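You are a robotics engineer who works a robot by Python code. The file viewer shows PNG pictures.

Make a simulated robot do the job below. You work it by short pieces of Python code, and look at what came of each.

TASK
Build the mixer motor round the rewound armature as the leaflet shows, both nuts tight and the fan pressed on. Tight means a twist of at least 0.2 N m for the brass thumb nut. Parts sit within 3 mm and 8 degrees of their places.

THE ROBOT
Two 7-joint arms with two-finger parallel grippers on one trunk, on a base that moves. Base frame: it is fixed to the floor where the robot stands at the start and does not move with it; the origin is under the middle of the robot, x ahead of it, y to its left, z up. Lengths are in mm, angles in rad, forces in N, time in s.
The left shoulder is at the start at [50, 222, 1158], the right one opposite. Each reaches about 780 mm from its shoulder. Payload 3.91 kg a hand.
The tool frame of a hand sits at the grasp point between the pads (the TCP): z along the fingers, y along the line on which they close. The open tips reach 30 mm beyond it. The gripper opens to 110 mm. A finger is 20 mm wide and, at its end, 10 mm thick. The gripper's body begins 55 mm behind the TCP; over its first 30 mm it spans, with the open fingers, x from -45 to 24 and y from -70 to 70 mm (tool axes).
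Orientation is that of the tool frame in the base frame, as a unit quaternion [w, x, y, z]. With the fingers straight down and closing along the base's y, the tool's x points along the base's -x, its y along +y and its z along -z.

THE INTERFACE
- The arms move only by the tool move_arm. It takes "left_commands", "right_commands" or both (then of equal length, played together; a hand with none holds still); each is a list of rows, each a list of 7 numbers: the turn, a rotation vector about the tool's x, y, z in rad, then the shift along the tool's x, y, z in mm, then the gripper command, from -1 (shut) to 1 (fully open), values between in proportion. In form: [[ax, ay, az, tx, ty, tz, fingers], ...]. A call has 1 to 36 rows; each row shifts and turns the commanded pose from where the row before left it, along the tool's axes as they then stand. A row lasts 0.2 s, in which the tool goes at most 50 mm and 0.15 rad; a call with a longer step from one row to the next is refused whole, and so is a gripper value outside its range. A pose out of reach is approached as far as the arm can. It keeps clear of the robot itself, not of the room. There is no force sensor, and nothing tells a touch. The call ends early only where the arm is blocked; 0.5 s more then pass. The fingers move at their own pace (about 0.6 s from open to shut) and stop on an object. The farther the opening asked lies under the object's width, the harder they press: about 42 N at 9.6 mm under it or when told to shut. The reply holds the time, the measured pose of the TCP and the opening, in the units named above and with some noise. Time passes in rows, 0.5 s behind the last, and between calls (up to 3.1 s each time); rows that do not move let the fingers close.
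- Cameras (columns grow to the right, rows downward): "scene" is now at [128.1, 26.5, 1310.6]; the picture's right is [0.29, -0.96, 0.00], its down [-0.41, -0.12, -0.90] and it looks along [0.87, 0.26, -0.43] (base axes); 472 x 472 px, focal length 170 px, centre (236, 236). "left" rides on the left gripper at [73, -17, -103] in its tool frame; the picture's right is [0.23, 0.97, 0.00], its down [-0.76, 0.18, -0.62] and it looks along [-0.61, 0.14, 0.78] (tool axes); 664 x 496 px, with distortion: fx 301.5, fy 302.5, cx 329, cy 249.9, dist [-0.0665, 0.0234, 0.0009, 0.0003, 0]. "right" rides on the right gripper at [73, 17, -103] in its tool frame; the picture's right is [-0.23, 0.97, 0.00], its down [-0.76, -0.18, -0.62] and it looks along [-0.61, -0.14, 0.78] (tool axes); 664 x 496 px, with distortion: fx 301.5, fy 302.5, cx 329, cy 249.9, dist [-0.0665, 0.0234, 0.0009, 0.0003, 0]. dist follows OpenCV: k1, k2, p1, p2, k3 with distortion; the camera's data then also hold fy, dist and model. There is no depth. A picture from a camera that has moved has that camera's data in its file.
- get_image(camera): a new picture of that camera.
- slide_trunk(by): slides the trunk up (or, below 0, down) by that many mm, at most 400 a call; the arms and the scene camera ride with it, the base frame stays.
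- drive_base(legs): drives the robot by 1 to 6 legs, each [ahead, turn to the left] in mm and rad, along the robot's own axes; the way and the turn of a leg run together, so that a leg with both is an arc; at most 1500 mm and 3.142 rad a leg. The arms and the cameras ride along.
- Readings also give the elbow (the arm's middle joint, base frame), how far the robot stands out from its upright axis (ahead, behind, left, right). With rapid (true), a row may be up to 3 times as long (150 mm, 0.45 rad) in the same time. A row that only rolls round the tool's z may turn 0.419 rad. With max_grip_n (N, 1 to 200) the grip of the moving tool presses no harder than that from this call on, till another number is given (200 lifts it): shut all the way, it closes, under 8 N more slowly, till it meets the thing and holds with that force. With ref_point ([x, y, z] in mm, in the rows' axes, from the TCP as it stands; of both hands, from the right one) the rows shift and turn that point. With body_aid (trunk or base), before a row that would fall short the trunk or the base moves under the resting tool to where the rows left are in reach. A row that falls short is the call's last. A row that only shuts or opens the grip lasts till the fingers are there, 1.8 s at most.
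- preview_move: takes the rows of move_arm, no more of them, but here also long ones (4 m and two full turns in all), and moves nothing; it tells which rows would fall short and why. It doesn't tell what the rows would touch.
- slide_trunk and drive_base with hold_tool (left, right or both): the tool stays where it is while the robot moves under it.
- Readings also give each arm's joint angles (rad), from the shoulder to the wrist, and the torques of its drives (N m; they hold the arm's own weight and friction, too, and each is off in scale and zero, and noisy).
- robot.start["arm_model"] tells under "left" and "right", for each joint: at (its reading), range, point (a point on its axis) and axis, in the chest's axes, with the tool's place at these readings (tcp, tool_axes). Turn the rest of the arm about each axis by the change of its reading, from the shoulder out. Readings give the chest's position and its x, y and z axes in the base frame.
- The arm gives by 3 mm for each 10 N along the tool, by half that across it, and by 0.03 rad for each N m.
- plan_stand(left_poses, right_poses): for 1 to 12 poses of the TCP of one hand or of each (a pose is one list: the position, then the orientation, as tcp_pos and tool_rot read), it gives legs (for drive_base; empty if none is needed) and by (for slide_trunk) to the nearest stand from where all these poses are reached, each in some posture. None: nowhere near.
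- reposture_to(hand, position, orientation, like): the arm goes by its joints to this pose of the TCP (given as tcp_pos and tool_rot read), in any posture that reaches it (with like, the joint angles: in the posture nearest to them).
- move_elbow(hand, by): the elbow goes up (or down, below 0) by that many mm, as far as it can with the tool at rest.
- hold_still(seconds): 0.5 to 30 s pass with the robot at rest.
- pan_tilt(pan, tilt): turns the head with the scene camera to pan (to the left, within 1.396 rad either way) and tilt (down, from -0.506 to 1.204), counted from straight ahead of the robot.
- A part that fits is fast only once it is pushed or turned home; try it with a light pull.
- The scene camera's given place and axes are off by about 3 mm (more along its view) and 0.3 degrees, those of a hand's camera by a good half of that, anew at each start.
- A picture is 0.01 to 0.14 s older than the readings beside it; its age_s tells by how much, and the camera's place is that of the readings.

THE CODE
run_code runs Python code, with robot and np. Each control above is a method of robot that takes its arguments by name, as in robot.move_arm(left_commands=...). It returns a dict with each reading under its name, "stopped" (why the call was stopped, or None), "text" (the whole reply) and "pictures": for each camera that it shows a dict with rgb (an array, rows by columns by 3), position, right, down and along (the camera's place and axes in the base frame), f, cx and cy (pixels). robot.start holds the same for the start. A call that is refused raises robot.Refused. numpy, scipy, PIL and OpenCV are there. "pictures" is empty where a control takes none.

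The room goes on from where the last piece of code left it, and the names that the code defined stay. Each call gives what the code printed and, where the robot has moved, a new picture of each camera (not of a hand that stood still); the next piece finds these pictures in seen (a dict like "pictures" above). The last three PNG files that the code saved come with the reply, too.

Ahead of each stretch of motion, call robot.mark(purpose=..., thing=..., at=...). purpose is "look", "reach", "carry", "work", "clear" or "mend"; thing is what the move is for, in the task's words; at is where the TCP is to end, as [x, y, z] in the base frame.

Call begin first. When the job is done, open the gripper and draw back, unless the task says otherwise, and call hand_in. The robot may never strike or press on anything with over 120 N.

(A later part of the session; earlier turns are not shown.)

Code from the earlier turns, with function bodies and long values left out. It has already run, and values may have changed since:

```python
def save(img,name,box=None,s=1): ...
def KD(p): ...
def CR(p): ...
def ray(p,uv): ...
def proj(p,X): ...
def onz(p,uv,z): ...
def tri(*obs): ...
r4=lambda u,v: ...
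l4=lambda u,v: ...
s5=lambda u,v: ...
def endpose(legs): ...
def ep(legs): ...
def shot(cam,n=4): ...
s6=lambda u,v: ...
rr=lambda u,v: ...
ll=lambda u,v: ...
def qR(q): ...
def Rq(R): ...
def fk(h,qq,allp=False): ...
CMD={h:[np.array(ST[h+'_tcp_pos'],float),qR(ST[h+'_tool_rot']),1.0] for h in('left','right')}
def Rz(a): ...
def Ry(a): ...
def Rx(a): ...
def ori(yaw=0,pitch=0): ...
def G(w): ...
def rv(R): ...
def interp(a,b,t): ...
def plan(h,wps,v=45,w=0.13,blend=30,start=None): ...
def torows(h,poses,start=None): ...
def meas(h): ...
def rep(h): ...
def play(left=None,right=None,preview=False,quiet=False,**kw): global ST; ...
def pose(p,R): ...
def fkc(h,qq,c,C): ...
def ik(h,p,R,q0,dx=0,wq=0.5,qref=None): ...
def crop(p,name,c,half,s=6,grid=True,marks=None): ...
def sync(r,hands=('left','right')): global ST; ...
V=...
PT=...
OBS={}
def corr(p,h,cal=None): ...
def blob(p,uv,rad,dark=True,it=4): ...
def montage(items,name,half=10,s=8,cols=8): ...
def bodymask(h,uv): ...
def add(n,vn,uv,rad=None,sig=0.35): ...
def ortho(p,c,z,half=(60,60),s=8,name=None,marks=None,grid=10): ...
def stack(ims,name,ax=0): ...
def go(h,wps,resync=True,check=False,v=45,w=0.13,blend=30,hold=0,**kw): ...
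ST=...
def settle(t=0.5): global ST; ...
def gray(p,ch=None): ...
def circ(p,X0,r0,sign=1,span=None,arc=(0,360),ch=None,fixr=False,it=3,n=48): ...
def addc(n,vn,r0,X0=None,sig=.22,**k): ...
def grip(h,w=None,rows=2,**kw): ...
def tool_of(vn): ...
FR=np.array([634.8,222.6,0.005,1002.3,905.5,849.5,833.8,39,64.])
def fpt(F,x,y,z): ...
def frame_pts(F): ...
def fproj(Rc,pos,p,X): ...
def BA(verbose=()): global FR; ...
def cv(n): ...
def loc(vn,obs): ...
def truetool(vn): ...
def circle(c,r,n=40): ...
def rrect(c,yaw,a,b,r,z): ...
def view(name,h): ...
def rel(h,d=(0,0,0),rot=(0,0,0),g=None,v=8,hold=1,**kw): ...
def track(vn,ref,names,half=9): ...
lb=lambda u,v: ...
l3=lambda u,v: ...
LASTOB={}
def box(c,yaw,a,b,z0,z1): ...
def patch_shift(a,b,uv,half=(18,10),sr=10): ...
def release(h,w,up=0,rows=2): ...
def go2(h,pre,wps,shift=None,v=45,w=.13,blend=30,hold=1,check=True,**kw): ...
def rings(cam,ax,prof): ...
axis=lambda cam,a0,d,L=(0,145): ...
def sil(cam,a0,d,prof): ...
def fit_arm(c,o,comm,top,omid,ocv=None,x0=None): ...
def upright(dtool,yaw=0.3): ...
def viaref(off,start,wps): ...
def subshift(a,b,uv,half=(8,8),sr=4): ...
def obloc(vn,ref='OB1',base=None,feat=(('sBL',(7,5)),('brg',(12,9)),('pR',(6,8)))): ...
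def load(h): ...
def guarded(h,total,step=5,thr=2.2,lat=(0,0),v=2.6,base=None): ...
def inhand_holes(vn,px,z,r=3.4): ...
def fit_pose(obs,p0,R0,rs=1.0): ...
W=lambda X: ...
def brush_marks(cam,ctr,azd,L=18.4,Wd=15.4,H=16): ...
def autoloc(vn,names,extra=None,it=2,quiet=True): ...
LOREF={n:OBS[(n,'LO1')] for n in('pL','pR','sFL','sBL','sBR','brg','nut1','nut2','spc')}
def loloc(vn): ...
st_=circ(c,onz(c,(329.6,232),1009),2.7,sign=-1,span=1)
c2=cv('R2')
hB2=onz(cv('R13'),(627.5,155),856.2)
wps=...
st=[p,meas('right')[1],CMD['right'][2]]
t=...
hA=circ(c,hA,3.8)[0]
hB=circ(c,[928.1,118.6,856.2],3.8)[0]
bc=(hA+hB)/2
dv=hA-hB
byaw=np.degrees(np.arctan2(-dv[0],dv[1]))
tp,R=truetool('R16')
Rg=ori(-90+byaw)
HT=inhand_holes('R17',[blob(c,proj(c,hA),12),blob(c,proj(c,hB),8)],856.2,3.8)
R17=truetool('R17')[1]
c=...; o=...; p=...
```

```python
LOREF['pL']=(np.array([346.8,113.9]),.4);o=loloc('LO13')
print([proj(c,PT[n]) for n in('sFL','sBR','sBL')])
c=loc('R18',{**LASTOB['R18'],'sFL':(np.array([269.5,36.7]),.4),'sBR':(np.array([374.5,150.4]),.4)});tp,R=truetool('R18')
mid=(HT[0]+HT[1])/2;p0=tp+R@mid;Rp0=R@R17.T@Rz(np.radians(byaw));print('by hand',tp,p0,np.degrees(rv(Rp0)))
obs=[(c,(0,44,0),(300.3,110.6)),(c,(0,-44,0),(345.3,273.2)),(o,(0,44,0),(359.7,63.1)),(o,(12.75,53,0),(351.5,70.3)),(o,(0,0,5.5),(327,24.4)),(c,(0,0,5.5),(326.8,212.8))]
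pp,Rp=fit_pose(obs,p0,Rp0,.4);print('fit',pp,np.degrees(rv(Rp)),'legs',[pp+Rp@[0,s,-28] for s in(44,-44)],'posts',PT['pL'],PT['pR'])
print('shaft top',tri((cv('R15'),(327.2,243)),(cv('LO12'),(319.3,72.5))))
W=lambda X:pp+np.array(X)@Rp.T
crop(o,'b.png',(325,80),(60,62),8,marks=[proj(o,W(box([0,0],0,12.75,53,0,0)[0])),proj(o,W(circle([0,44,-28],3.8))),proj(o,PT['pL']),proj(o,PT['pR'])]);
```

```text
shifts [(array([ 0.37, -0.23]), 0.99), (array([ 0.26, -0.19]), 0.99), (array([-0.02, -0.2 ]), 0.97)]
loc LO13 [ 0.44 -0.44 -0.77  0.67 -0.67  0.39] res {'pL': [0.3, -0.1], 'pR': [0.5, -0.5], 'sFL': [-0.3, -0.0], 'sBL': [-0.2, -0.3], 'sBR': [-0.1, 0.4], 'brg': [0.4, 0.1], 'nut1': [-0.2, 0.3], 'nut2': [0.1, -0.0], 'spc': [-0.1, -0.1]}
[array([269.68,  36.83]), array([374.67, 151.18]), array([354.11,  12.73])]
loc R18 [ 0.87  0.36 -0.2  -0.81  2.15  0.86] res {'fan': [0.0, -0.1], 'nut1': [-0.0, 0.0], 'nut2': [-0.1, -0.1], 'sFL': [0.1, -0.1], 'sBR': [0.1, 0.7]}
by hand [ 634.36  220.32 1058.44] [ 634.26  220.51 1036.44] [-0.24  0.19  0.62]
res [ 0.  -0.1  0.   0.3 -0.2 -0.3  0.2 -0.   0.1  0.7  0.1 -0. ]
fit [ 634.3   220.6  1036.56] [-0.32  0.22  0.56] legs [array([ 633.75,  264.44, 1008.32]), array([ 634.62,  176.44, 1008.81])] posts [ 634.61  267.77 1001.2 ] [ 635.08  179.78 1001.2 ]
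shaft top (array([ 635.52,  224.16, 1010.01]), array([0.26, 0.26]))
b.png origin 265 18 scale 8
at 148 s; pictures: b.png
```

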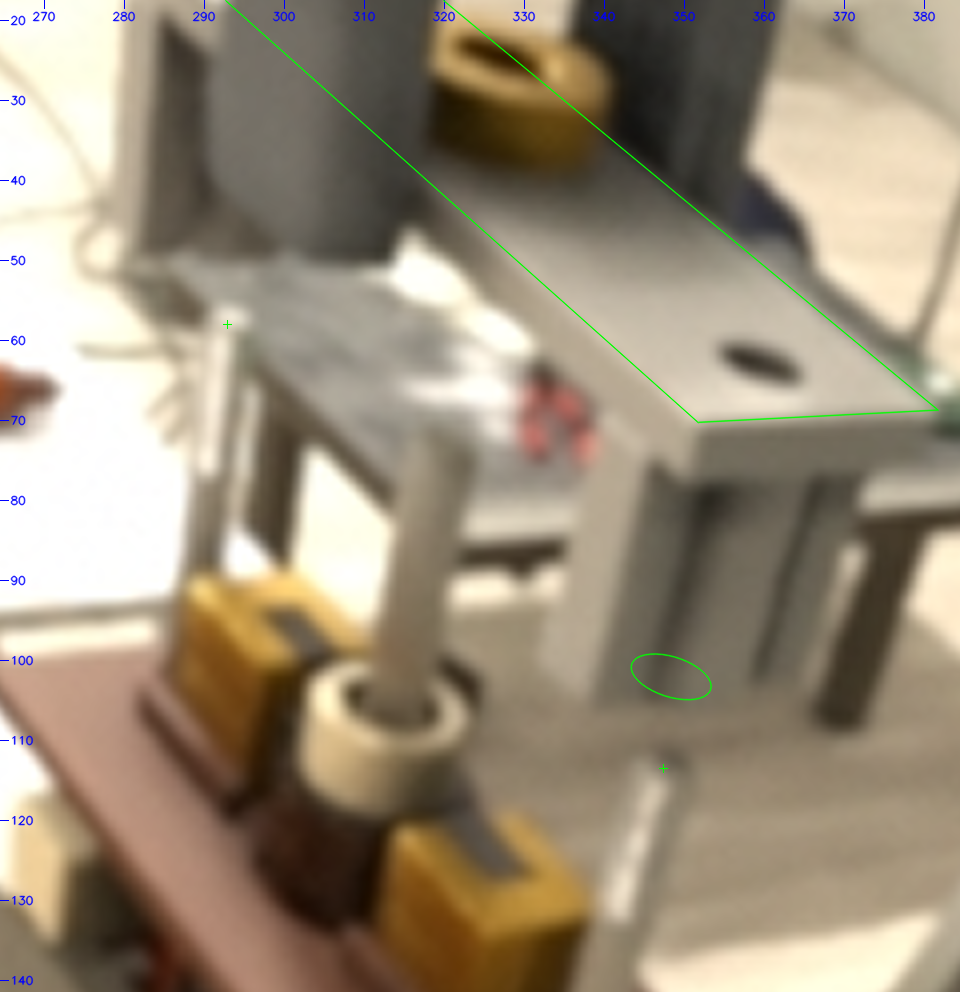

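```python
BT=R.T@(pp-tp);BR=R.T@Rp
rel('right',(0.5,3.05,-4.5),(0.3,-0.2,-0.26),v=3,hold=1)
c=view('R19','right');o=view('LO14','left');o=loloc('LO14');c=autoloc('R19',['fan','nut1','nut2'])
OBS[('sFL','R18')]=(np.array([269.5,36.7]),.4);OBS[('sBR','R18')]=(np.array([374.5,150.4]),.4)
c=loc('R19',{**LASTOB['R19'],**track('R19','R18',['sFL','sBR'],5)});tp,R=truetool('R19')
pp=tp+R@BT;Rp=R@BR;print(pp,np.degrees(rv(Rp)),[pp+Rp@[0,s,-28]-PT[n] for s,n in((44,'pL'),(-44,'pR'))])
print('hole seen',blob(o,proj(o,pp+Rp@[0,44,0]),7),'pred',proj(o,pp+Rp@[0,44,0]))
```

```text
right tcp [ 634.   223.4 1054.4] err [-1.46 -3.16  0.9 ] rot err deg [ 0.11 -0.21  0.45] w 25.5 q [ 1.93  0.25 -1.59  2.   -1.24  1.49  0.14] tq [10.64  0.56  4.53 -0.86 -0.03  0.05  0.  ] elbow [656.7, -62.0, 1257.2]
shifts [(array([ 0.33, -0.27]), 0.99), (array([ 0.29, -0.26]), 0.99), (array([ 0.06, -0.26]), 0.99)]
loc LO14 [ 0.37 -0.43 -0.67  0.55 -0.58  0.34] res {'pL': [0.3, -0.1], 'pR': [0.5, -0.5], 'sFL': [-0.3, -0.0], 'sBL': [-0.2, -0.3], 'sBR': [-0.1, 0.4], 'brg': [0.4, 0.2], 'nut1': [-0.2, 0.3], 'nut2': [0.1, -0.0], 'spc': [-0.0, -0.1]}
loc R19 [ 0.16 -0.55 -0.42  1.91  0.43  0.06] res {'fan': [0.1, -0.1], 'nut1': [-0.1, -0.0], 'nut2': [-0.1, 0.1]}
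loc R19 [ 0.55 -0.82  0.06  1.26  0.56 -0.1 ] res {'fan': [-0.0, -0.3], 'nut1': [-0.1, -0.1], 'nut2': [-0.2, 0.2], 'sFL': [0.3, -0.1], 'sBR': [0.0, 0.6]}
[ 634.88  224.46 1031.88] [ 0.22 -0.24  0.52] [array([-0.02,  0.79,  2.85]), array([0.33, 0.8 , 2.51])]
hole seen [360.3   73.29] pred [360.12  72.07]
at 149 s; pictures: scene, right
```

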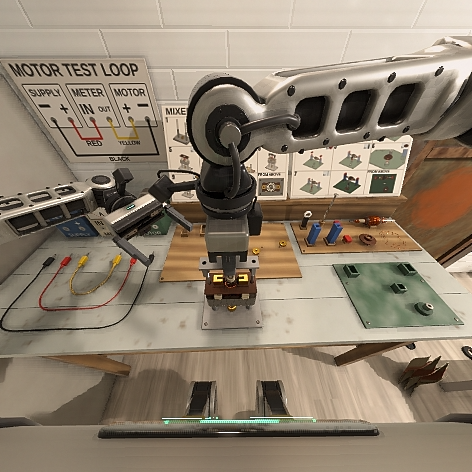

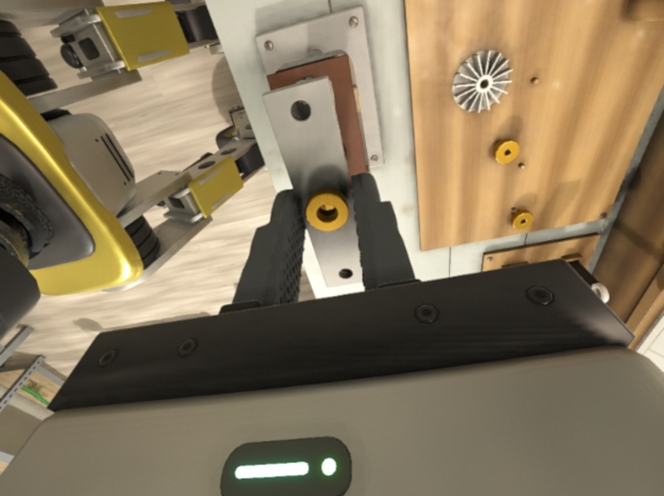

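```python
rel('right',(-0.1,-0.7,-1.5),v=2,hold=0,quiet=True)
ok=guarded('right',6,step=6,v=2)
if ok:
    rel('right',(0,0,-7),v=7,hold=0,quiet=True)
    ok=guarded('right',16,step=5.4,v=2.7)
if ok:
    rel('right',(0,0,-10),v=5,hold=0,quiet=True)
    ok=guarded('right',9,step=4.5,v=2.3)
c=view('R20','right');o=view('LO15','left');o=loloc('LO15');c=autoloc('R20',['fan','nut1','nut2']);tp,R=truetool('R20');pp=tp+R@BT;print(pp)
crop(o,'b.png',(320,118),(58,62),8,marks=[proj(o,box(FR,FR[2],12.75,53,987.5,987.5)[0])]);
```

```text
down 6 tcp [ 634.2  224.3 1044.8] lag -1.8 load 15.17 tq [10.86, 0.45, 4.31, -1.08, 0.02, 0.03, 0.0]
down 5.4 tcp [ 633.2  223.1 1033.7] lag -0.1 load 15.65 tq [10.97, 1.21, 4.68, -0.61, -0.05, 0.11, 0.03]
down 10.8 tcp [ 634.4  223.6 1027.8] lag -0.6 load 15.84 tq [11.19, 0.54, 4.65, -1.02, -0.04, -0.06, 0.06]
down 16.0 tcp [ 635.3  224.  1022.9] lag -0.3 load 15.78 tq [11.18, 0.37, 4.6, -0.82, -0.26, 0.09, -0.1]
down 4.5 tcp [ 633.8  224.4 1010.2] lag -0.2 load 13.9 tq [10.26, 0.83, 3.64, -0.59, -0.53, -0.13, 0.04]
down 9.0 tcp [ 633.9  224.2 1009.8] lag 3.9 load 9.97 tq [8.23, 0.35, 1.74, -0.46, -0.73, -0.32, -0.07]
contact
shifts [(array([0.1 , 0.02]), 0.99), (array([0.02, 0.16]), 1.0), (array([-0.15,  0.09]), 0.99)]
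loc LO15 [-0.28  0.04 -0.48 -0.02 -1.77 -1.57] res {'pL': [0.1, 0.0], 'pR': [0.3, -0.6], 'sFL': [-0.2, -0.1], 'sBL': [-0.2, -0.3], 'sBR': [-0.0, 0.3], 'brg': [0.4, 0.1], 'nut1': [-0.2, 0.4], 'nut2': [0.1, 0.1], 'spc': [-0.1, -0.1]}
loc R20 [ 0.67  0.43 -0.17 -0.39  0.74  1.98] res {'fan': [0.1, 0.0], 'nut1': [-0.0, -0.0], 'nut2': [-0.3, 0.1]}
[634.69 224.35 988.36]
b.png origin 262 56 scale 8
at 156 s; pictures: scene, right, b.png
```

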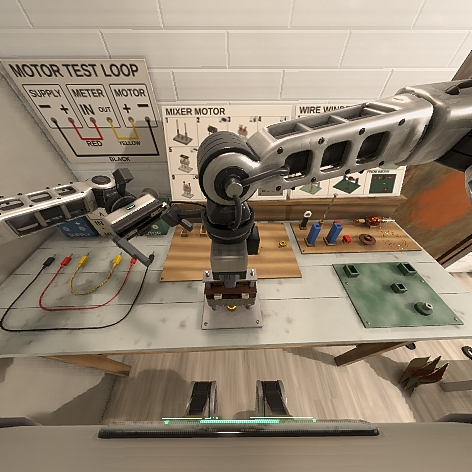

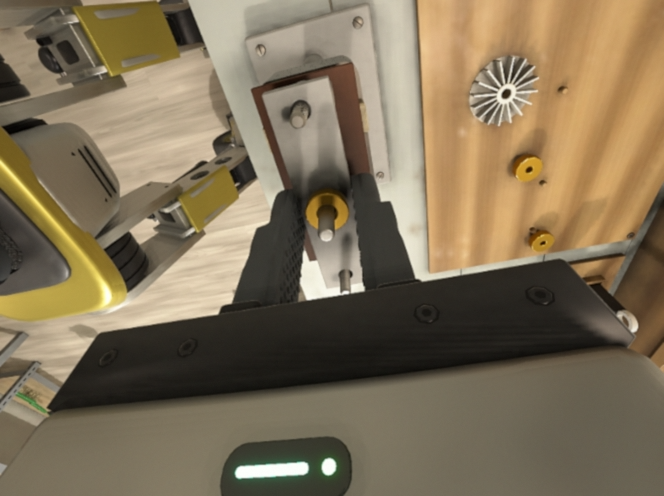

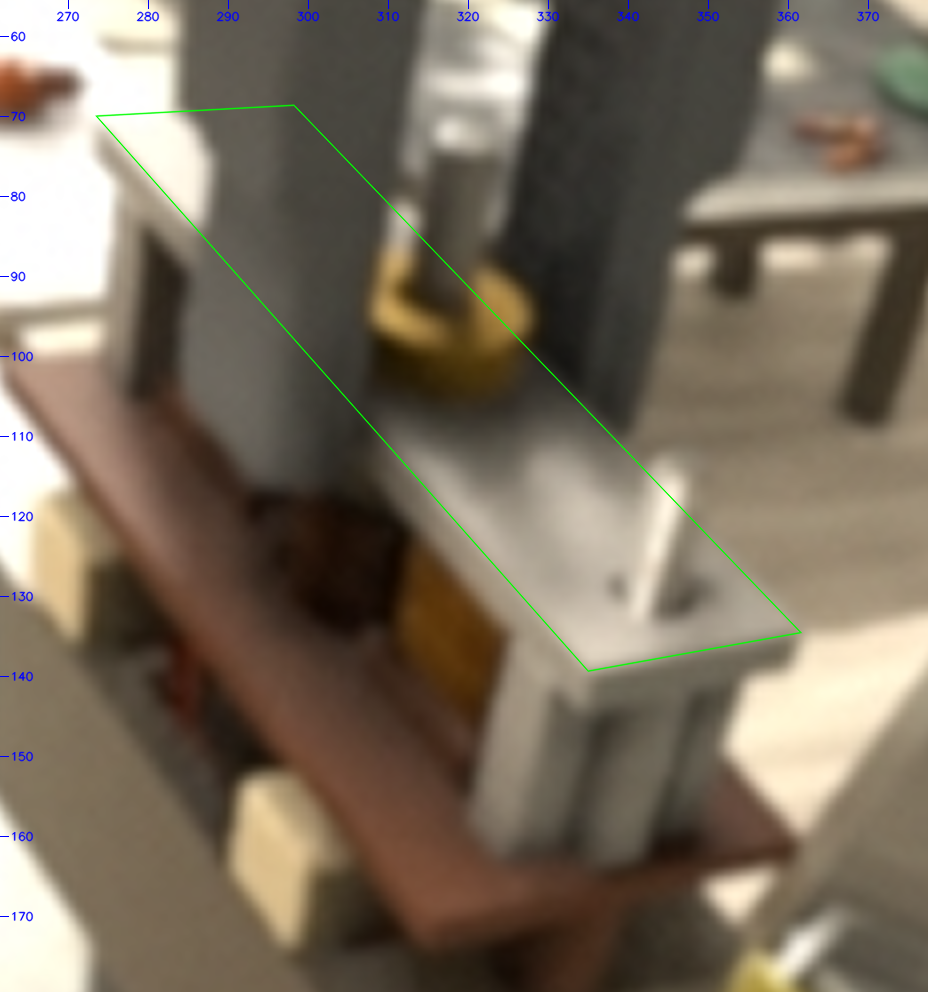

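```python
robot.mark(purpose="clear",thing="bridge",at=[634,224,1060])
play(right=release('right',38,4.5,1),quiet=True)
n1=PT['nut1'];robot.mark(purpose="reach",thing="first thumb nut",at=[n1[0],n1[1],864])
p=meas('right')[0]
go('right',[dict(p=p+[0,0,52],b=10,v=25),dict(p=[745,175,1040],R=ori(-45),g=G(42),b=60),dict(p=[n1[0],n1[1],940],R=ori(0),b=25),dict(p=[n1[0],n1[1],888],v=22)],check=True,hold=1,w=.14)
c=view('R21','right');o=view('LO16','left');o=loloc('LO16')
ortho(c,n1,n1[2],(22,22),16,'a.png',grid=5,marks=[meas('right')[0],n1])
stack([crop(V['LO12'][0],None,(112,208),22,12),crop(V['R11'][0],None,(468,242),33,8),crop(V['R16'][0],None,(180,238),26,10)],'b.png',1)
crop(o,'c.png',(320,118),(58,62),7);
```

```text
right tcp [815.4 138.9 887.8] err [-0.74 -1.09 -0.2 ] rot err deg [ 0.11 -0.11 -0.23] w 42.5 q [ 1.49  0.37 -1.72  1.45 -1.63  1.38 -2.07] tq [14.44  0.09  4.91  1.35  0.05  0.08  0.03] elbow [663.9, -101.0, 1134.5]
shifts [(array([ 0.39, -0.33]), 0.99), (array([ 0.37, -0.22]), 0.99), (array([ 0.29, -0.25]), 0.96)]
loc LO16 [ 0.07 -0.04 -0.22 -0.26 -0.79 -0.23] res {'pL': [0.2, -0.0], 'pR': [0.4, -0.5], 'sFL': [-0.3, -0.1], 'sBL': [-0.2, -0.3], 'sBR': [-0.1, 0.4], 'brg': [0.3, 0.1], 'nut1': [-0.2, 0.3], 'nut2': [0.2, 0.0], 'spc': [-0.0, -0.1]}
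c.png origin 262 56 scale 7
at 160 s; pictures: scene, right, a.png, b.png, c.png
```

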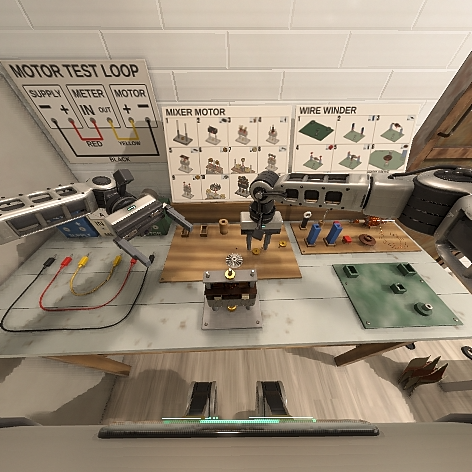

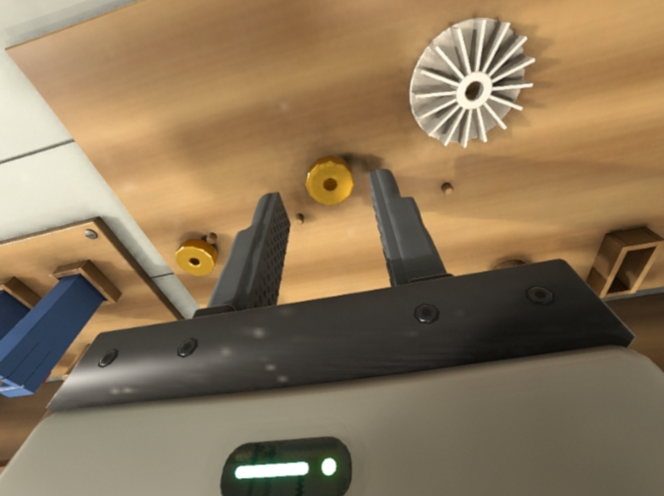

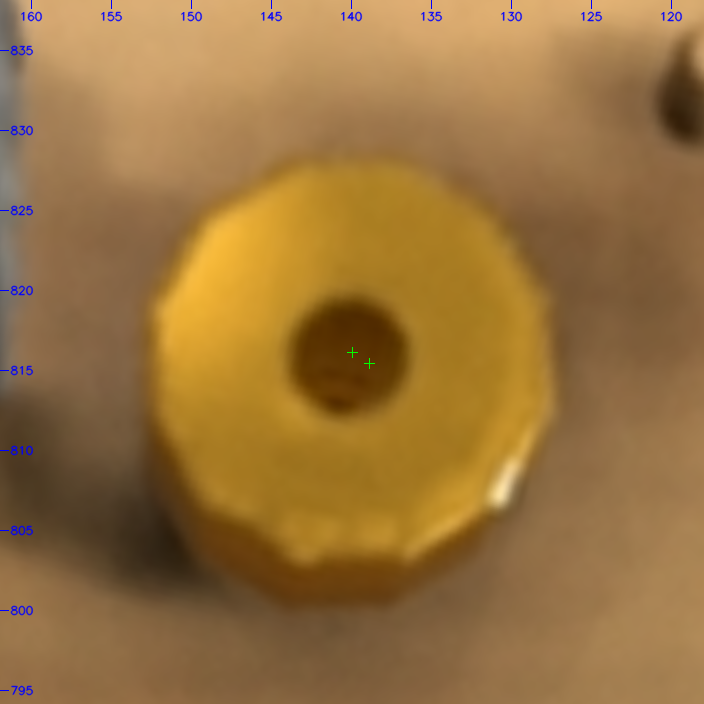

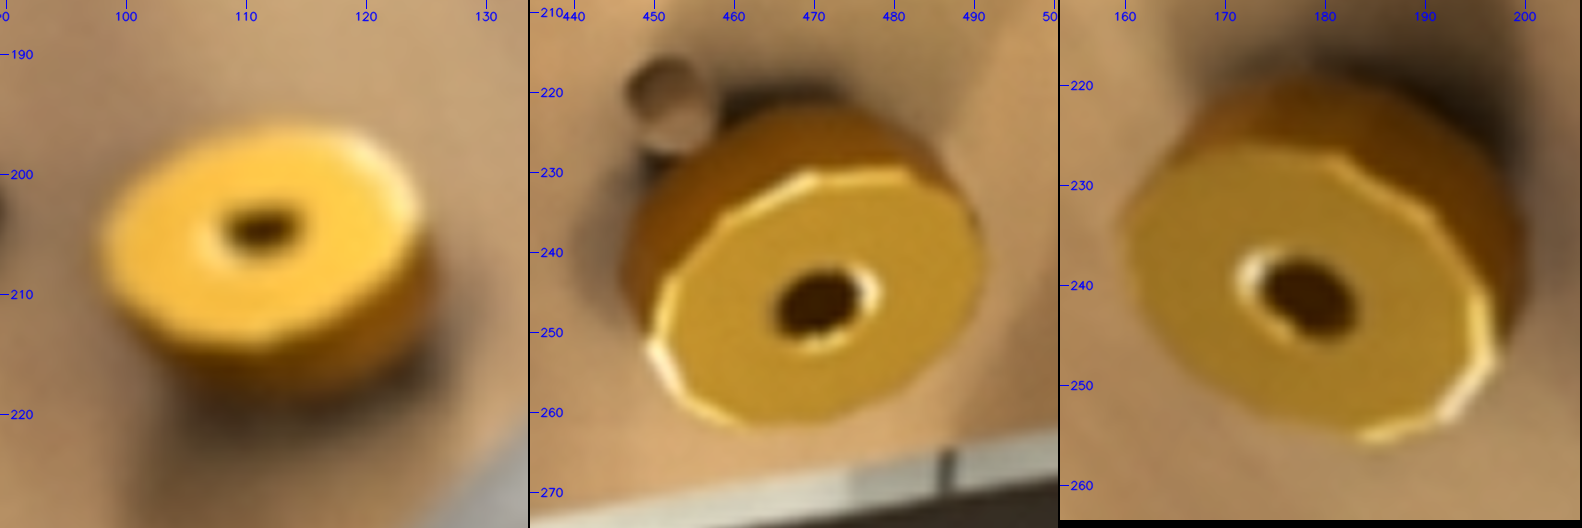

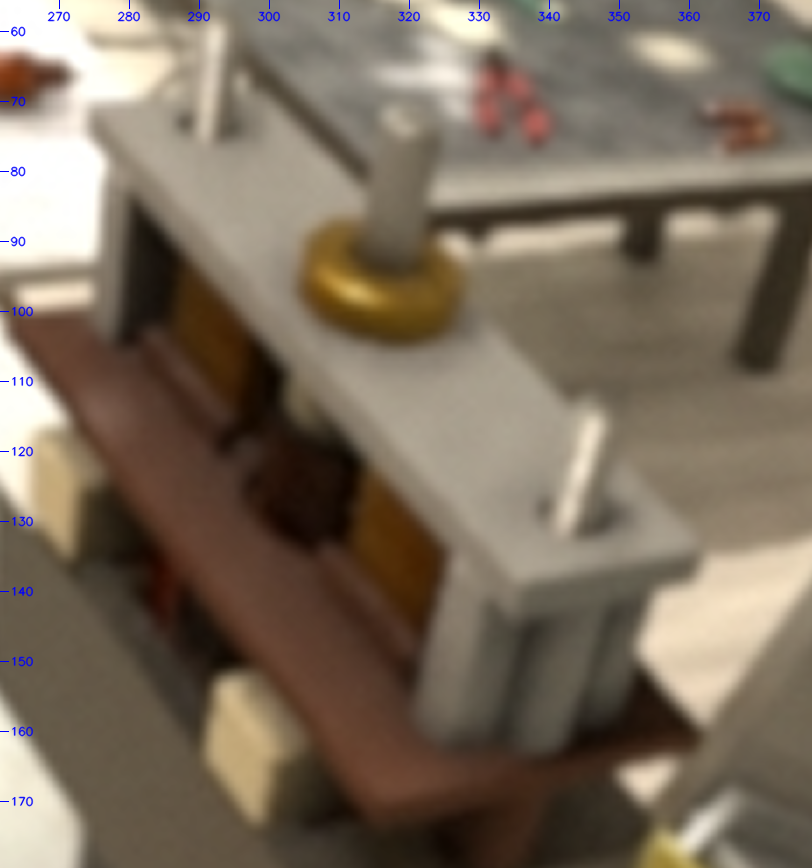

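```python
nc=circ(c,n1,3.65)[0];tp,R=truetool('R21');Rg=ori(0);print(nc,tp)
rel('right',np.array([nc[0],nc[1],863.4])-tp,-np.degrees(rv(R@Rg.T)),v=11,hold=0,g=G(34),quiet=True)
grip('right',rows=1,max_grip_n=14)
c=view('R22','right');tp,R=truetool('R22')
h=circ(c,onz(c,blob(c,proj(c,nc),11),n1[2]),3.65);print(h,R.T@(h[0]-tp),proj(c,h[0]));print(ST['text'])
```

```text
[815.82 140.22 841.97] [815.4 138.9 887.8]
right tcp [816.6 140.9 862.2] err [ 0.04 -0.41 -1.4 ] rot err deg [ 0.25 -0.05  0.08] w 24.4 q [ 1.44  0.35 -1.75  1.42 -1.66  1.33 -2.08] tq [14.53 -0.49  4.9   1.54  0.05  0.16 -0.03] elbow [664.8, -95.1, 1118.7]
(array([816.55, 140.82, 841.97]), np.float64(3.6520748233497167), 0.0917345199691122) [ 0.09 -0.08 20.23] [327.01 208.89]
clock: 162.8
left_tcp_pos: [718.5, 371.8, 1015.5]
left_tool_rot: [-0.538, -0.365, 0.705, -0.281]
left_width: 107.5
left_joint angles: [1.316, 0.951, -1.518, 1.525, 2.738, -1.539, 1.41]
left_joint torques: [9.92, 1.64, 5.95, 1.03, 0.75, 0.04, -0.06]
left_elbow: [578.1, 667.7, 1115.4]
right_tcp_pos: [816.6, 140.9, 862.2]
right_tool_rot: [0.0, -0.003, 1.0, 0.001]
right_width: 24.4
right_joint angles: [1.443, 0.353, -1.745, 1.419, -1.66, 1.335, -2.082]
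right_joint torques: [14.53, -0.49, 4.9, 1.54, 0.05, 0.16, -0.03]
right_elbow: [664.8, -95.1, 1118.7]
right joints allow a turn about the tool's z of: [5.061, -0.873]
trunk travel left (down, up): [-400.0, 82.0]
robot x, y, heading: [336.1, 216.9, -0.025]
stands out: [529.0, 293.0, 515.0, 373.0]
chest position: [336.0, 218.9, 1160.7]
chest axes: [[0.9998, -0.0223, 0.0], [0.0223, 0.9998, 0.0], [0.0, 0.0, 1.0]]
head pan, tilt: [-0.002, 0.801]
at 163 s; pictures: scene, right
```

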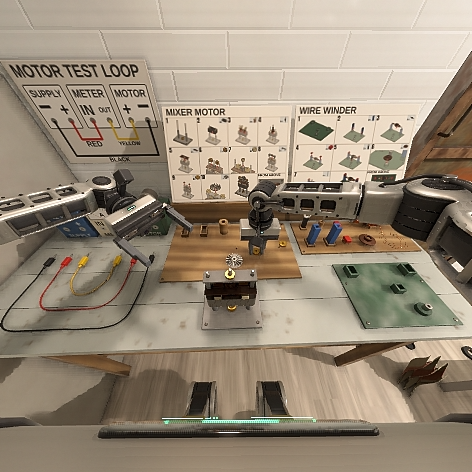

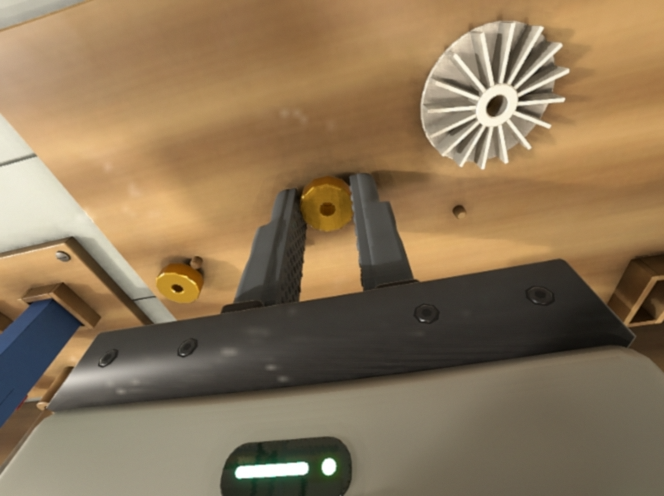

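```python
pl=PT['pL'];robot.mark(purpose="carry",thing="first thumb nut",at=[pl[0],pl[1],1034])
p=meas('right')[0]
go('right',[dict(p=p+[0,0,45],v=25,b=22),dict(p=[735,205,1058],R=ori(45),b=50),dict(p=[pl[0],pl[1],1062],R=ori(82),b=10),dict(p=[pl[0],pl[1],1043],v=10)],check=True,hold=2,w=.14)
c=view('R23','right');o=view('LO17','left');o=loloc('LO17');print(ST['text'].split('\n')[13:15])
crop(o,'b.png',(345,105),(40,42),11,marks=[proj(o,PT['pL'])]);crop(c,'a.png',(325,140),(100,115),4,marks=[proj(c,PT[n]) for n in('pR','sFR','sBR','sBL','sFL')]+[proj(c,[FR[0],FR[1],1009.5])])
```

```text
right tcp [ 634.1  266.6 1042. ] err [-0.51 -1.17 -1.  ] rot err deg [-0.25 -0.06 -0.44] w 24.4 q [ 1.75  0.09 -1.47  1.87 -1.37  1.64 -2.79] tq [11.26  1.14  5.15 -0.26  0.08  0.2   0.01] elbow [672.2, -16.0, 1214.8]
shifts [(array([ 0.47, -0.26]), 0.98), (array([ 0.27, -0.16]), 1.0), (array([ 0.04, -0.2 ]), 0.98)]
loc LO17 [ 0.15 -0.   -0.26 -0.29 -0.75 -0.23] res {'pL': [0.2, -0.0], 'pR': [0.4, -0.5], 'sFL': [-0.3, -0.1], 'sBL': [-0.2, -0.3], 'sBR': [-0.1, 0.4], 'brg': [0.3, 0.1], 'nut1': [-0.2, 0.3], 'nut2': [0.1, 0.0], 'spc': [-0.0, -0.1]}
["right joints allow a turn about the tool's z of: [6.283, -0.175]", 'trunk travel left (down, up): [-400.0, 82.0]']
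b.png origin 305 63 scale 11
a.png origin 225 25 scale 4
at 166 s; pictures: scene, right, b.png, a.png
```

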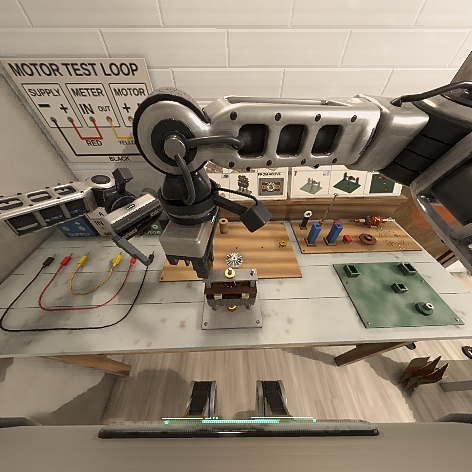

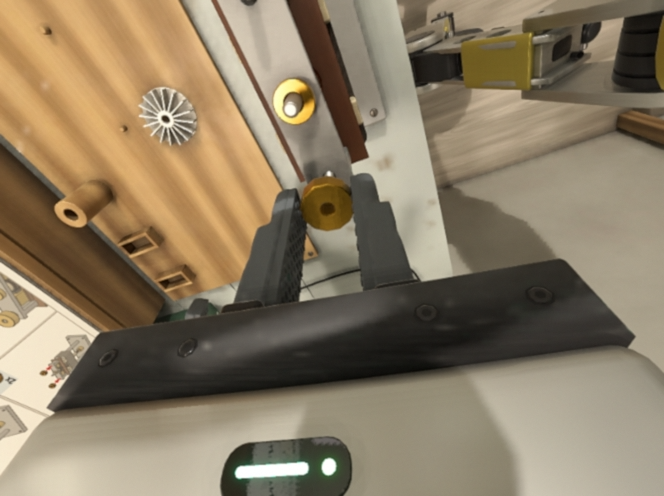

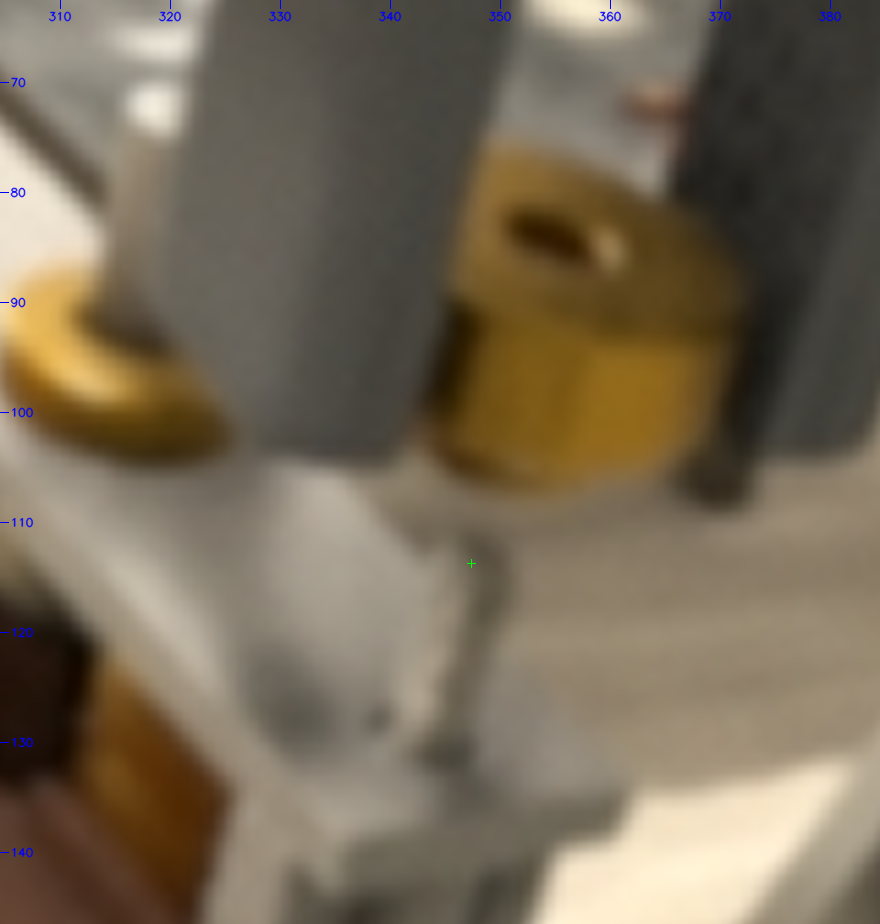

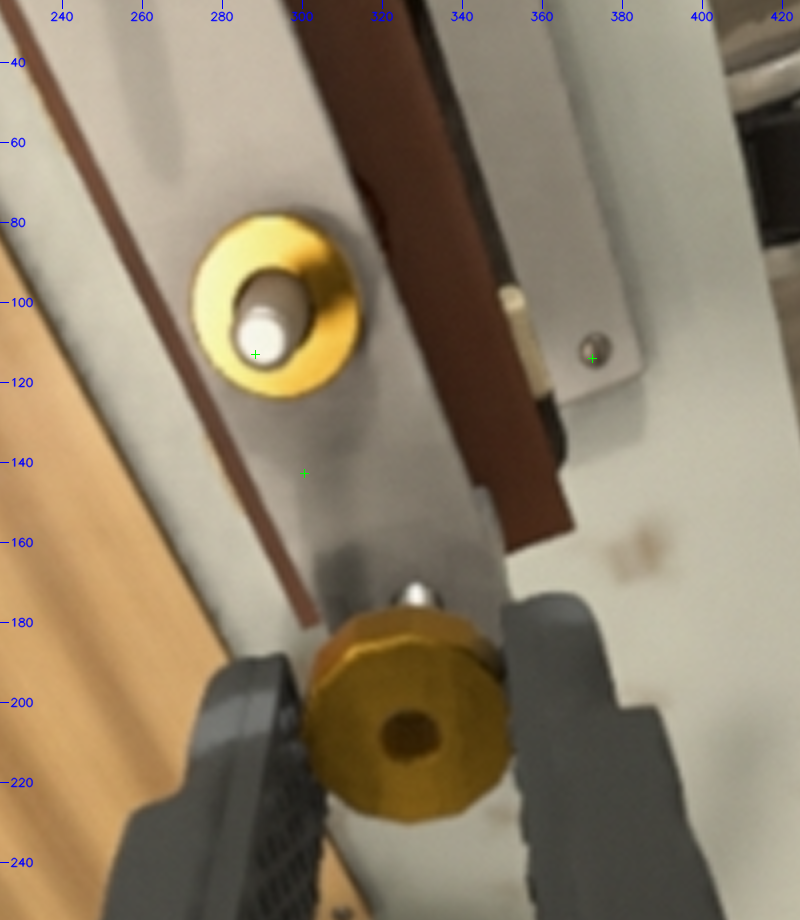

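```python
PT['shaft']=np.array([635.0,223.7,1009.7])
c=autoloc('R23',['fan'],extra={'sFL':(np.array([373.3,111.8]),.4),'shaft':(np.array([289.4,109.6]),1.2)});tp,R=truetool('R23')
h=circ(c,onz(c,(327,208.5),tp[2]-21),3.65);X=tri((c,proj(c,h[0])),(o,(355.4,84.6)));print(tp,h,X,R.T@(X[0]-tp),'off',X[0]-PT['pL'],np.degrees(rv(R@ori(82).T)))
crop(o,'b.png',(350,100),(30,32),14,marks=[proj(o,PT['pL'])]+[proj(o,circle(X[0]-[0,0,z],r)) for z,r in((0,12.7),(0,3.65),(9.5,12.7),(14,8))]+[axis(o,PT['pL'],np.array([0,0,1.]),(-14,22))]);
```

```text
loc R23 [-0.38  1.13 -0.04 -1.66 -1.9   1.03] res {'sFL': [0.2, 0.4], 'shaft': [-0.2, 0.6], 'fan': [-0.3, -0.3]}
[ 635.04  267.33 1042.86] (array([ 635.3 ,  267.6 , 1021.86]), np.float64(3.4891671689878607), 0.1964007649196897) (array([ 634.77,  267.19, 1023.04]), array([0.35, 0.35])) [ 0.17  0.3  19.82] off [ 0.15 -0.59 21.83] [-0.05 -0.14 -0.37]
b.png origin 320 68 scale 14
at 166 s; pictures: b.png
```

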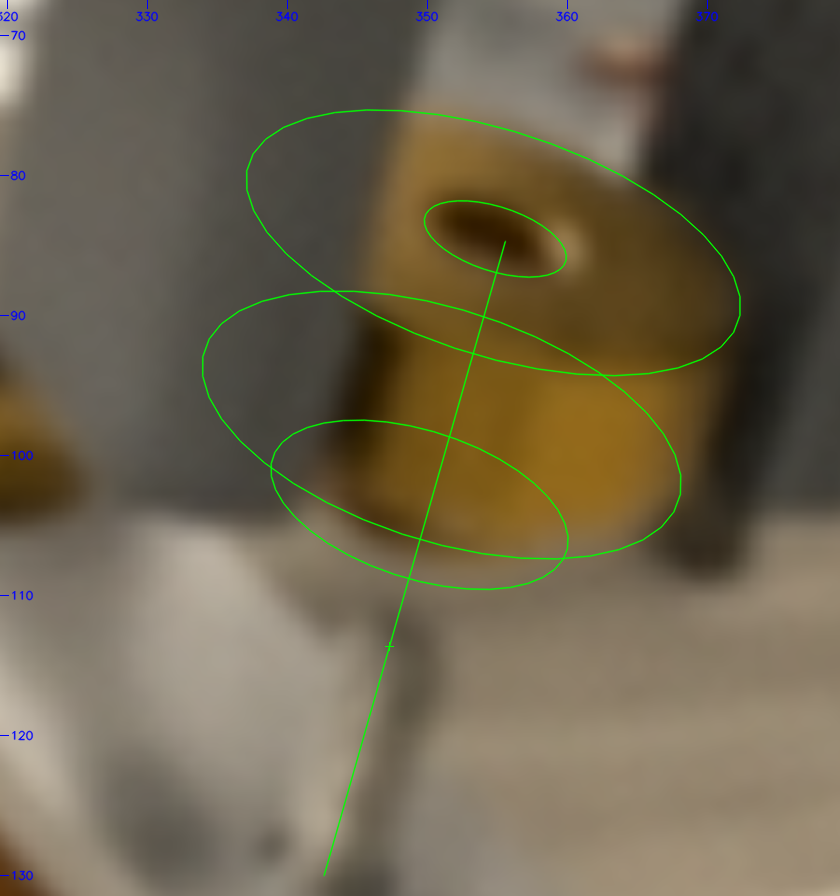

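```python
rel('right',(-0.2,0.45,-6),v=3,hold=0)
ok=guarded('right',16,step=3.2,v=1.6,thr=1.8)
c=view('R24','right');o=view('LO18','left');o=loloc('LO18')
def nutz(o,post,uv):
    A=np.array([post+[0,0,z] for z in np.linspace(-10,30,401)]);U=proj(o,A);k=np.linalg.norm(U-uv,axis=1).argmin();return A[k,2],U[k]-uv
crop(o,'b.png',(347,112),(32,34),13,marks=[axis(o,PT['pL'],np.array([0,0,1.]),(-14,22))]);
```

```text
right tcp [ 633.5  270.5 1037.4] err [-0.91  2.28  0.4 ] rot err deg [-0.25 -0.06 -0.44] w 24.4 q [ 1.74  0.08 -1.48  1.87 -1.38  1.63 -2.79] tq [10.95  0.63  5.1   0.46  0.01  0.11  0.06] elbow [674.4, -13.5, 1211.7]
down 3.2 tcp [ 633.6  267.7 1033.6] lag -0.6 load 16.11 tq [11.16, 1.19, 4.95, 0.41, 0.03, 0.11, 0.0]
down 6.4 tcp [ 633.8  268.6 1031.6] lag 0.6 load 15.77 tq [10.85, 0.22, 4.92, -0.08, 0.03, 0.13, 0.01]
down 9.6 tcp [ 633.7  269.3 1028.4] lag 0.6 load 16.11 tq [11.26, -0.19, 4.85, 0.21, 0.05, 0.17, -0.03]
down 12.8 tcp [ 634.2  267.9 1026.9] lag 2.3 load 14.23 tq [10.31, 0.08, 3.92, -0.07, -0.04, -0.02, -0.05]
contact
shifts [(array([ 0.49, -0.2 ]), 0.96), (array([ 0.25, -0.1 ]), 1.0), (array([-0.01, -0.13]), 0.98)]
loc LO18 [ 0.1   0.   -0.21 -0.22 -0.78 -0.16] res {'pL': [0.2, 0.0], 'pR': [0.4, -0.5], 'sFL': [-0.3, -0.1], 'sBL': [-0.2, -0.3], 'sBR': [-0.1, 0.3], 'brg': [0.3, 0.1], 'nut1': [-0.2, 0.3], 'nut2': [0.1, 0.0], 'spc': [-0.0, -0.1]}
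b.png origin 315 78 scale 13
at 170 s; pictures: scene, right, b.png
```

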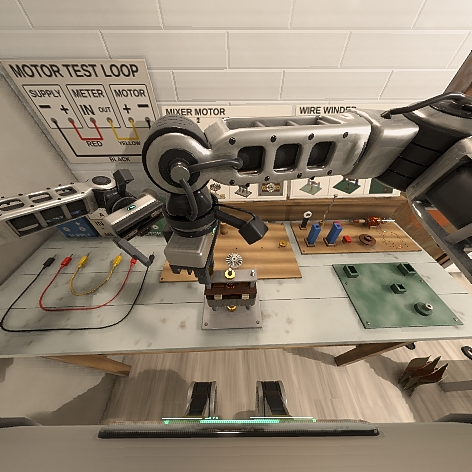

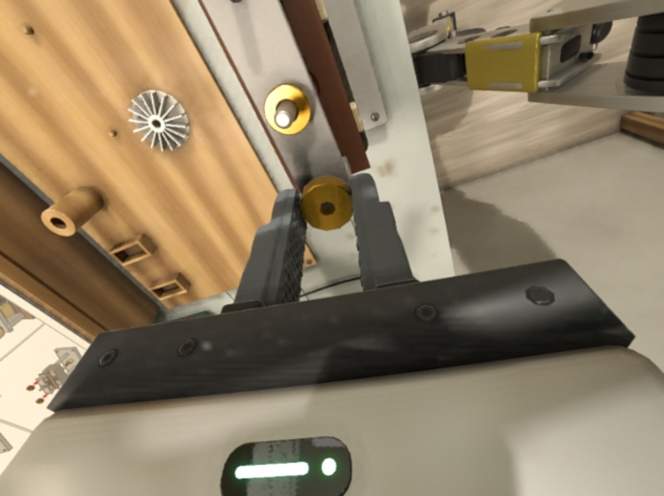

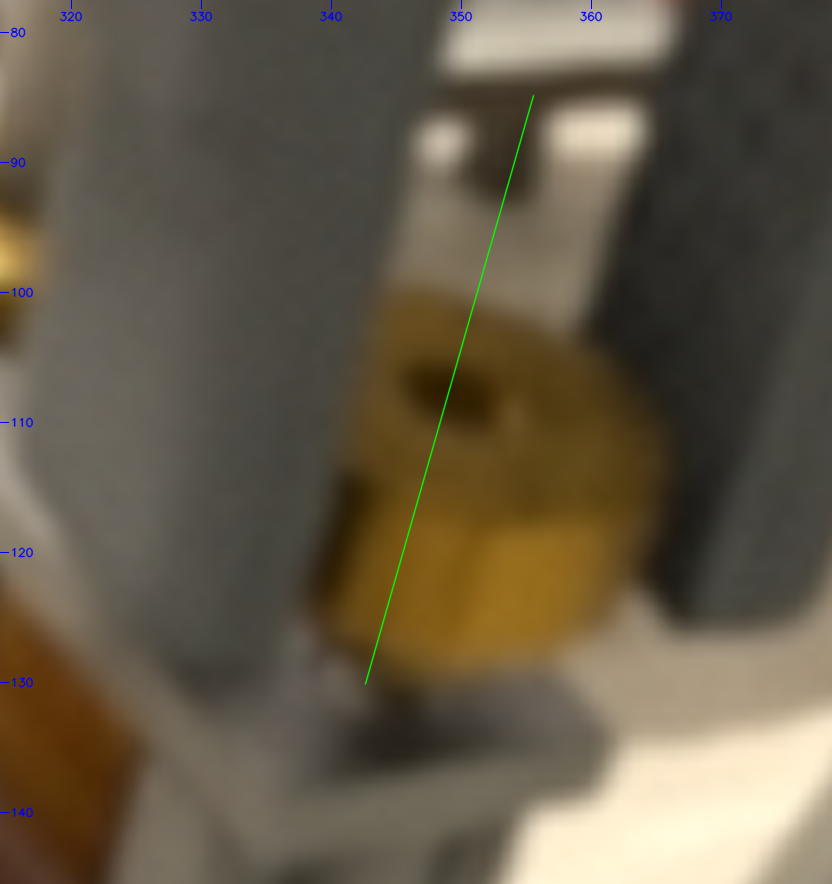

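```python
import inspect
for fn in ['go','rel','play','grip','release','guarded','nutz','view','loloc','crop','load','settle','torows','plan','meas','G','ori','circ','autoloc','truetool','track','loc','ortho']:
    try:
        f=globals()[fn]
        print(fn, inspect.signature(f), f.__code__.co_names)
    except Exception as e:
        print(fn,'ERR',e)
print(ST.keys())
print(CMD)
print({k:np.round(v,1).tolist() for k,v in PT.items()})
from PIL import Image
a=robot.get_image(camera='left'); b=robot.get_image(camera='right')
Image.fromarray(a['pictures']['left']['rgb']).save('l.png')
Image.fromarray(b['pictures']['right']['rgb']).save('r.png')
print(a['text'][:2000])
```

```text
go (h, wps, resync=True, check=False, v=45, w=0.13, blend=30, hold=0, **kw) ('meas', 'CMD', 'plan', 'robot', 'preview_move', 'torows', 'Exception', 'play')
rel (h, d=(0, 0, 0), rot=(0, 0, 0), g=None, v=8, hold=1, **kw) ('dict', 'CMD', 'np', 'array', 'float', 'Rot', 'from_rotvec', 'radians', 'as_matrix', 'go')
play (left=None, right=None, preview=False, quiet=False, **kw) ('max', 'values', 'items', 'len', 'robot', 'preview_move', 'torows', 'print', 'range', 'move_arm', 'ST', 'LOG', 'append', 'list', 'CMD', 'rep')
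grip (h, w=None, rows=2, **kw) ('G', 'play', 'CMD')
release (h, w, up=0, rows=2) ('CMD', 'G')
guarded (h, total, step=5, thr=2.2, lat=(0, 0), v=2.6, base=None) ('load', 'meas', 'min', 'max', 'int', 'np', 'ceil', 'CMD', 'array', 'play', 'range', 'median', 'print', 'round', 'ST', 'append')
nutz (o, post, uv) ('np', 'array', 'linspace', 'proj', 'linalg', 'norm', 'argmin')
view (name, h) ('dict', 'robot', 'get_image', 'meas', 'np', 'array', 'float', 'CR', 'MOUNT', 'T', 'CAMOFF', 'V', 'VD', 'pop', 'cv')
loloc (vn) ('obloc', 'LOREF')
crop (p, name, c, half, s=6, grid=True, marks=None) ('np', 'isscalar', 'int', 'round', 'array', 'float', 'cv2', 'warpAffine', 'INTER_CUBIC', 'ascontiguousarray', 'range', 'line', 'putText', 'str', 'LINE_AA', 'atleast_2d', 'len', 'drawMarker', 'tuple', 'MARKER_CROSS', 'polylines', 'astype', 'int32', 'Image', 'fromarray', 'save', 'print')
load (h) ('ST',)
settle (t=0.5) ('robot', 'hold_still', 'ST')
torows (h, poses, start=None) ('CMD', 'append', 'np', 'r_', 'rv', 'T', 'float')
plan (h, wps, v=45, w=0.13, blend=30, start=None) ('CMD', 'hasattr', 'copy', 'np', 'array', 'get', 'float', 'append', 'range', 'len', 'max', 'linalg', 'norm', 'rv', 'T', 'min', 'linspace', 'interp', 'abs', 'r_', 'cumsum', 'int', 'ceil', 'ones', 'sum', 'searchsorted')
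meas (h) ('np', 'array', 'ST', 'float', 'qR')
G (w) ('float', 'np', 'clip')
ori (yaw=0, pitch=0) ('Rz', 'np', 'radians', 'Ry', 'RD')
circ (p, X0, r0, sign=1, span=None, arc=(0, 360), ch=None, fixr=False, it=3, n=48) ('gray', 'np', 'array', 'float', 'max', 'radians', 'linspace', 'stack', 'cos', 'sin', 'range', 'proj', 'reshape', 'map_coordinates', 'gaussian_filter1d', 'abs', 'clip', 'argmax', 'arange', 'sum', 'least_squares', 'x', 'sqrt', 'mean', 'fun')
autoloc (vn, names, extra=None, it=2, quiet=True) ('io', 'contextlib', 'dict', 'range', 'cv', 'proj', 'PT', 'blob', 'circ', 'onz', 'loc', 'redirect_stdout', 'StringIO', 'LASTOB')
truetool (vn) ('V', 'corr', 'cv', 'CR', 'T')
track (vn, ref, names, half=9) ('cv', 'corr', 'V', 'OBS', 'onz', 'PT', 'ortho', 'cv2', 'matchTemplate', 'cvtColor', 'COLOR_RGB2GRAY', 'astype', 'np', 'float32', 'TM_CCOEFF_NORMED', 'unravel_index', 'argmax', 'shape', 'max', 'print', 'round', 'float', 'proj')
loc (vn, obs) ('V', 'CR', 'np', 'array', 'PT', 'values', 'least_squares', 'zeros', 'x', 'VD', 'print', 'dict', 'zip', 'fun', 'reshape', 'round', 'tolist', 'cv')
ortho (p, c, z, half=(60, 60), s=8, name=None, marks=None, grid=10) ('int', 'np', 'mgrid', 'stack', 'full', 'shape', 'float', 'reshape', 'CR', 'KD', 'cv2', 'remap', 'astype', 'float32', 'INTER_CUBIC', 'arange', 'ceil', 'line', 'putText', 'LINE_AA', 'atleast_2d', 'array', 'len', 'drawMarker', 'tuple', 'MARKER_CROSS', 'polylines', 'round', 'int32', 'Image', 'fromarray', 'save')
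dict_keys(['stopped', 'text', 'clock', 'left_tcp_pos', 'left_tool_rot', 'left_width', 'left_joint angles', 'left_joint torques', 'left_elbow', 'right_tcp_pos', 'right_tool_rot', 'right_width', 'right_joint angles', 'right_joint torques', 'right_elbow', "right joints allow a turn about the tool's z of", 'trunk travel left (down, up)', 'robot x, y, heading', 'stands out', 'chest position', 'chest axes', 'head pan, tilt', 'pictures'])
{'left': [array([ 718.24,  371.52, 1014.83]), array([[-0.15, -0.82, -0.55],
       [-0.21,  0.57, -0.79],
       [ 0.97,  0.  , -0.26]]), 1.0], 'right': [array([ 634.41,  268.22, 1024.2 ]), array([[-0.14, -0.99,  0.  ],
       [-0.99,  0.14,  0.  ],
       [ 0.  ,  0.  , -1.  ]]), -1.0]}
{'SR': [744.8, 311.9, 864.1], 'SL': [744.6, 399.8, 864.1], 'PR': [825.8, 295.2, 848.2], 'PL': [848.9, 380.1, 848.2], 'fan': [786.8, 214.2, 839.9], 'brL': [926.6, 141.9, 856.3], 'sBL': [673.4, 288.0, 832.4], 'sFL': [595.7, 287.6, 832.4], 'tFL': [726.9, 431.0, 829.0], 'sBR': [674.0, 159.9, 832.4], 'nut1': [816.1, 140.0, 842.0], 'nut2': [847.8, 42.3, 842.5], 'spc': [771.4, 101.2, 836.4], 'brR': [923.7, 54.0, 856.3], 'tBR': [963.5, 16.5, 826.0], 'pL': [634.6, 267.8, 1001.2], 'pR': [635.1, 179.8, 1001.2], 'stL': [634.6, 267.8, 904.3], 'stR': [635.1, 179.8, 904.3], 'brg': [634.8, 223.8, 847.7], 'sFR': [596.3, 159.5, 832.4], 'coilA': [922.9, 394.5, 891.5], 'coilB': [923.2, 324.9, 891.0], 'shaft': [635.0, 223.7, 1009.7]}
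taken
at 170 s; pictures: l.png, r.png
```

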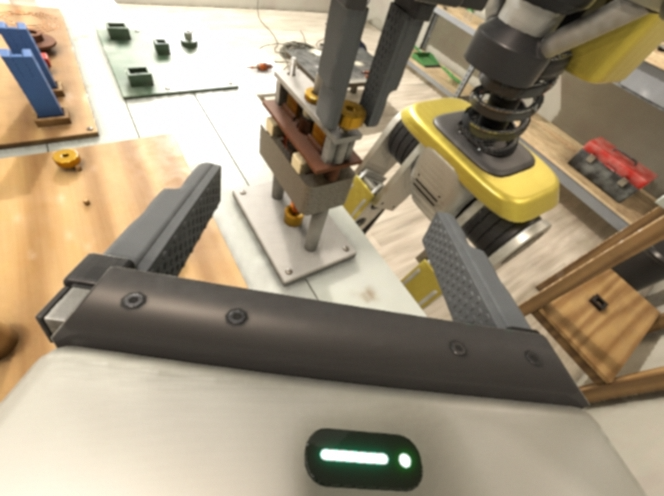

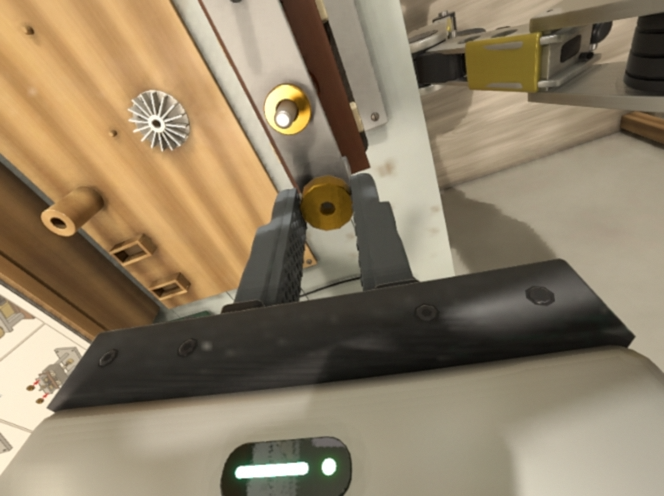

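```python
print(ST['text'])
o=view('LO19','left'); 
try:
    o=loloc('LO19')
except Exception as e: print('ERR',e)
o=cv('LO19')
crop(o,'a.png',(345,115),45,8)
print(nutz(o,PT['pL'],(349.5,108)))
r=view('R25','right')
crop(r,'b.png',(327,205),50,7)
```

```text
clock: 170.1
left_tcp_pos: [718.4, 371.8, 1015.6]
left_tool_rot: [-0.539, -0.364, 0.706, -0.28]
left_width: 107.5
left_joint angles: [1.318, 0.951, -1.518, 1.525, 2.738, -1.539, 1.41]
left_joint torques: [9.7, 1.65, 5.79, 1.14, 0.77, -0.04, -0.12]
left_elbow: [581.5, 665.7, 1116.3]
right_tcp_pos: [634.2, 267.9, 1026.9]
right_tool_rot: [0.0, -0.653, 0.757, -0.002]
right_width: 24.3
right_joint angles: [1.723, 0.086, -1.51, 1.885, -1.405, 1.597, -2.782]
right_joint torques: [10.31, 0.08, 3.92, -0.07, -0.04, -0.02, -0.05]
right_elbow: [674.6, -16.7, 1206.8]
right joints allow a turn about the tool's z of: [6.283, -0.175]
trunk travel left (down, up): [-400.0, 82.0]
robot x, y, heading: [336.1, 216.9, -0.025]
stands out: [529.0, 293.0, 515.0, 293.0]
chest position: [336.1, 219.9, 1159.7]
chest axes: [[0.9998, -0.0223, 0.0001], [0.0223, 0.9998, 0.0001], [-0.0001, -0.0001, 1.0]]
head pan, tilt: [-0.002, 0.801]
shifts [(array([ 0.49, -0.2 ]), 0.96), (array([ 0.25, -0.1 ]), 1.0), (array([-0.01, -0.14]), 0.98)]
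loc LO19 [ 0.1   0.   -0.21 -0.23 -0.79 -0.16] res {'pL': [0.2, 0.0], 'pR': [0.4, -0.5], 'sFL': [-0.3, -0.1], 'sBL': [-0.2, -0.3], 'sBR': [-0.1, 0.3], 'brg': [0.3, 0.1], 'nut1': [-0.2, 0.3], 'nut2': [0.1, 0.0], 'spc': [-0.0, -0.1]}
a.png origin 300 70 scale 8
(np.float64(1006.0030332481007), array([-0.52, -0.19]))
b.png origin 277 155 scale 7
at 170 s; pictures: a.png, b.png
```

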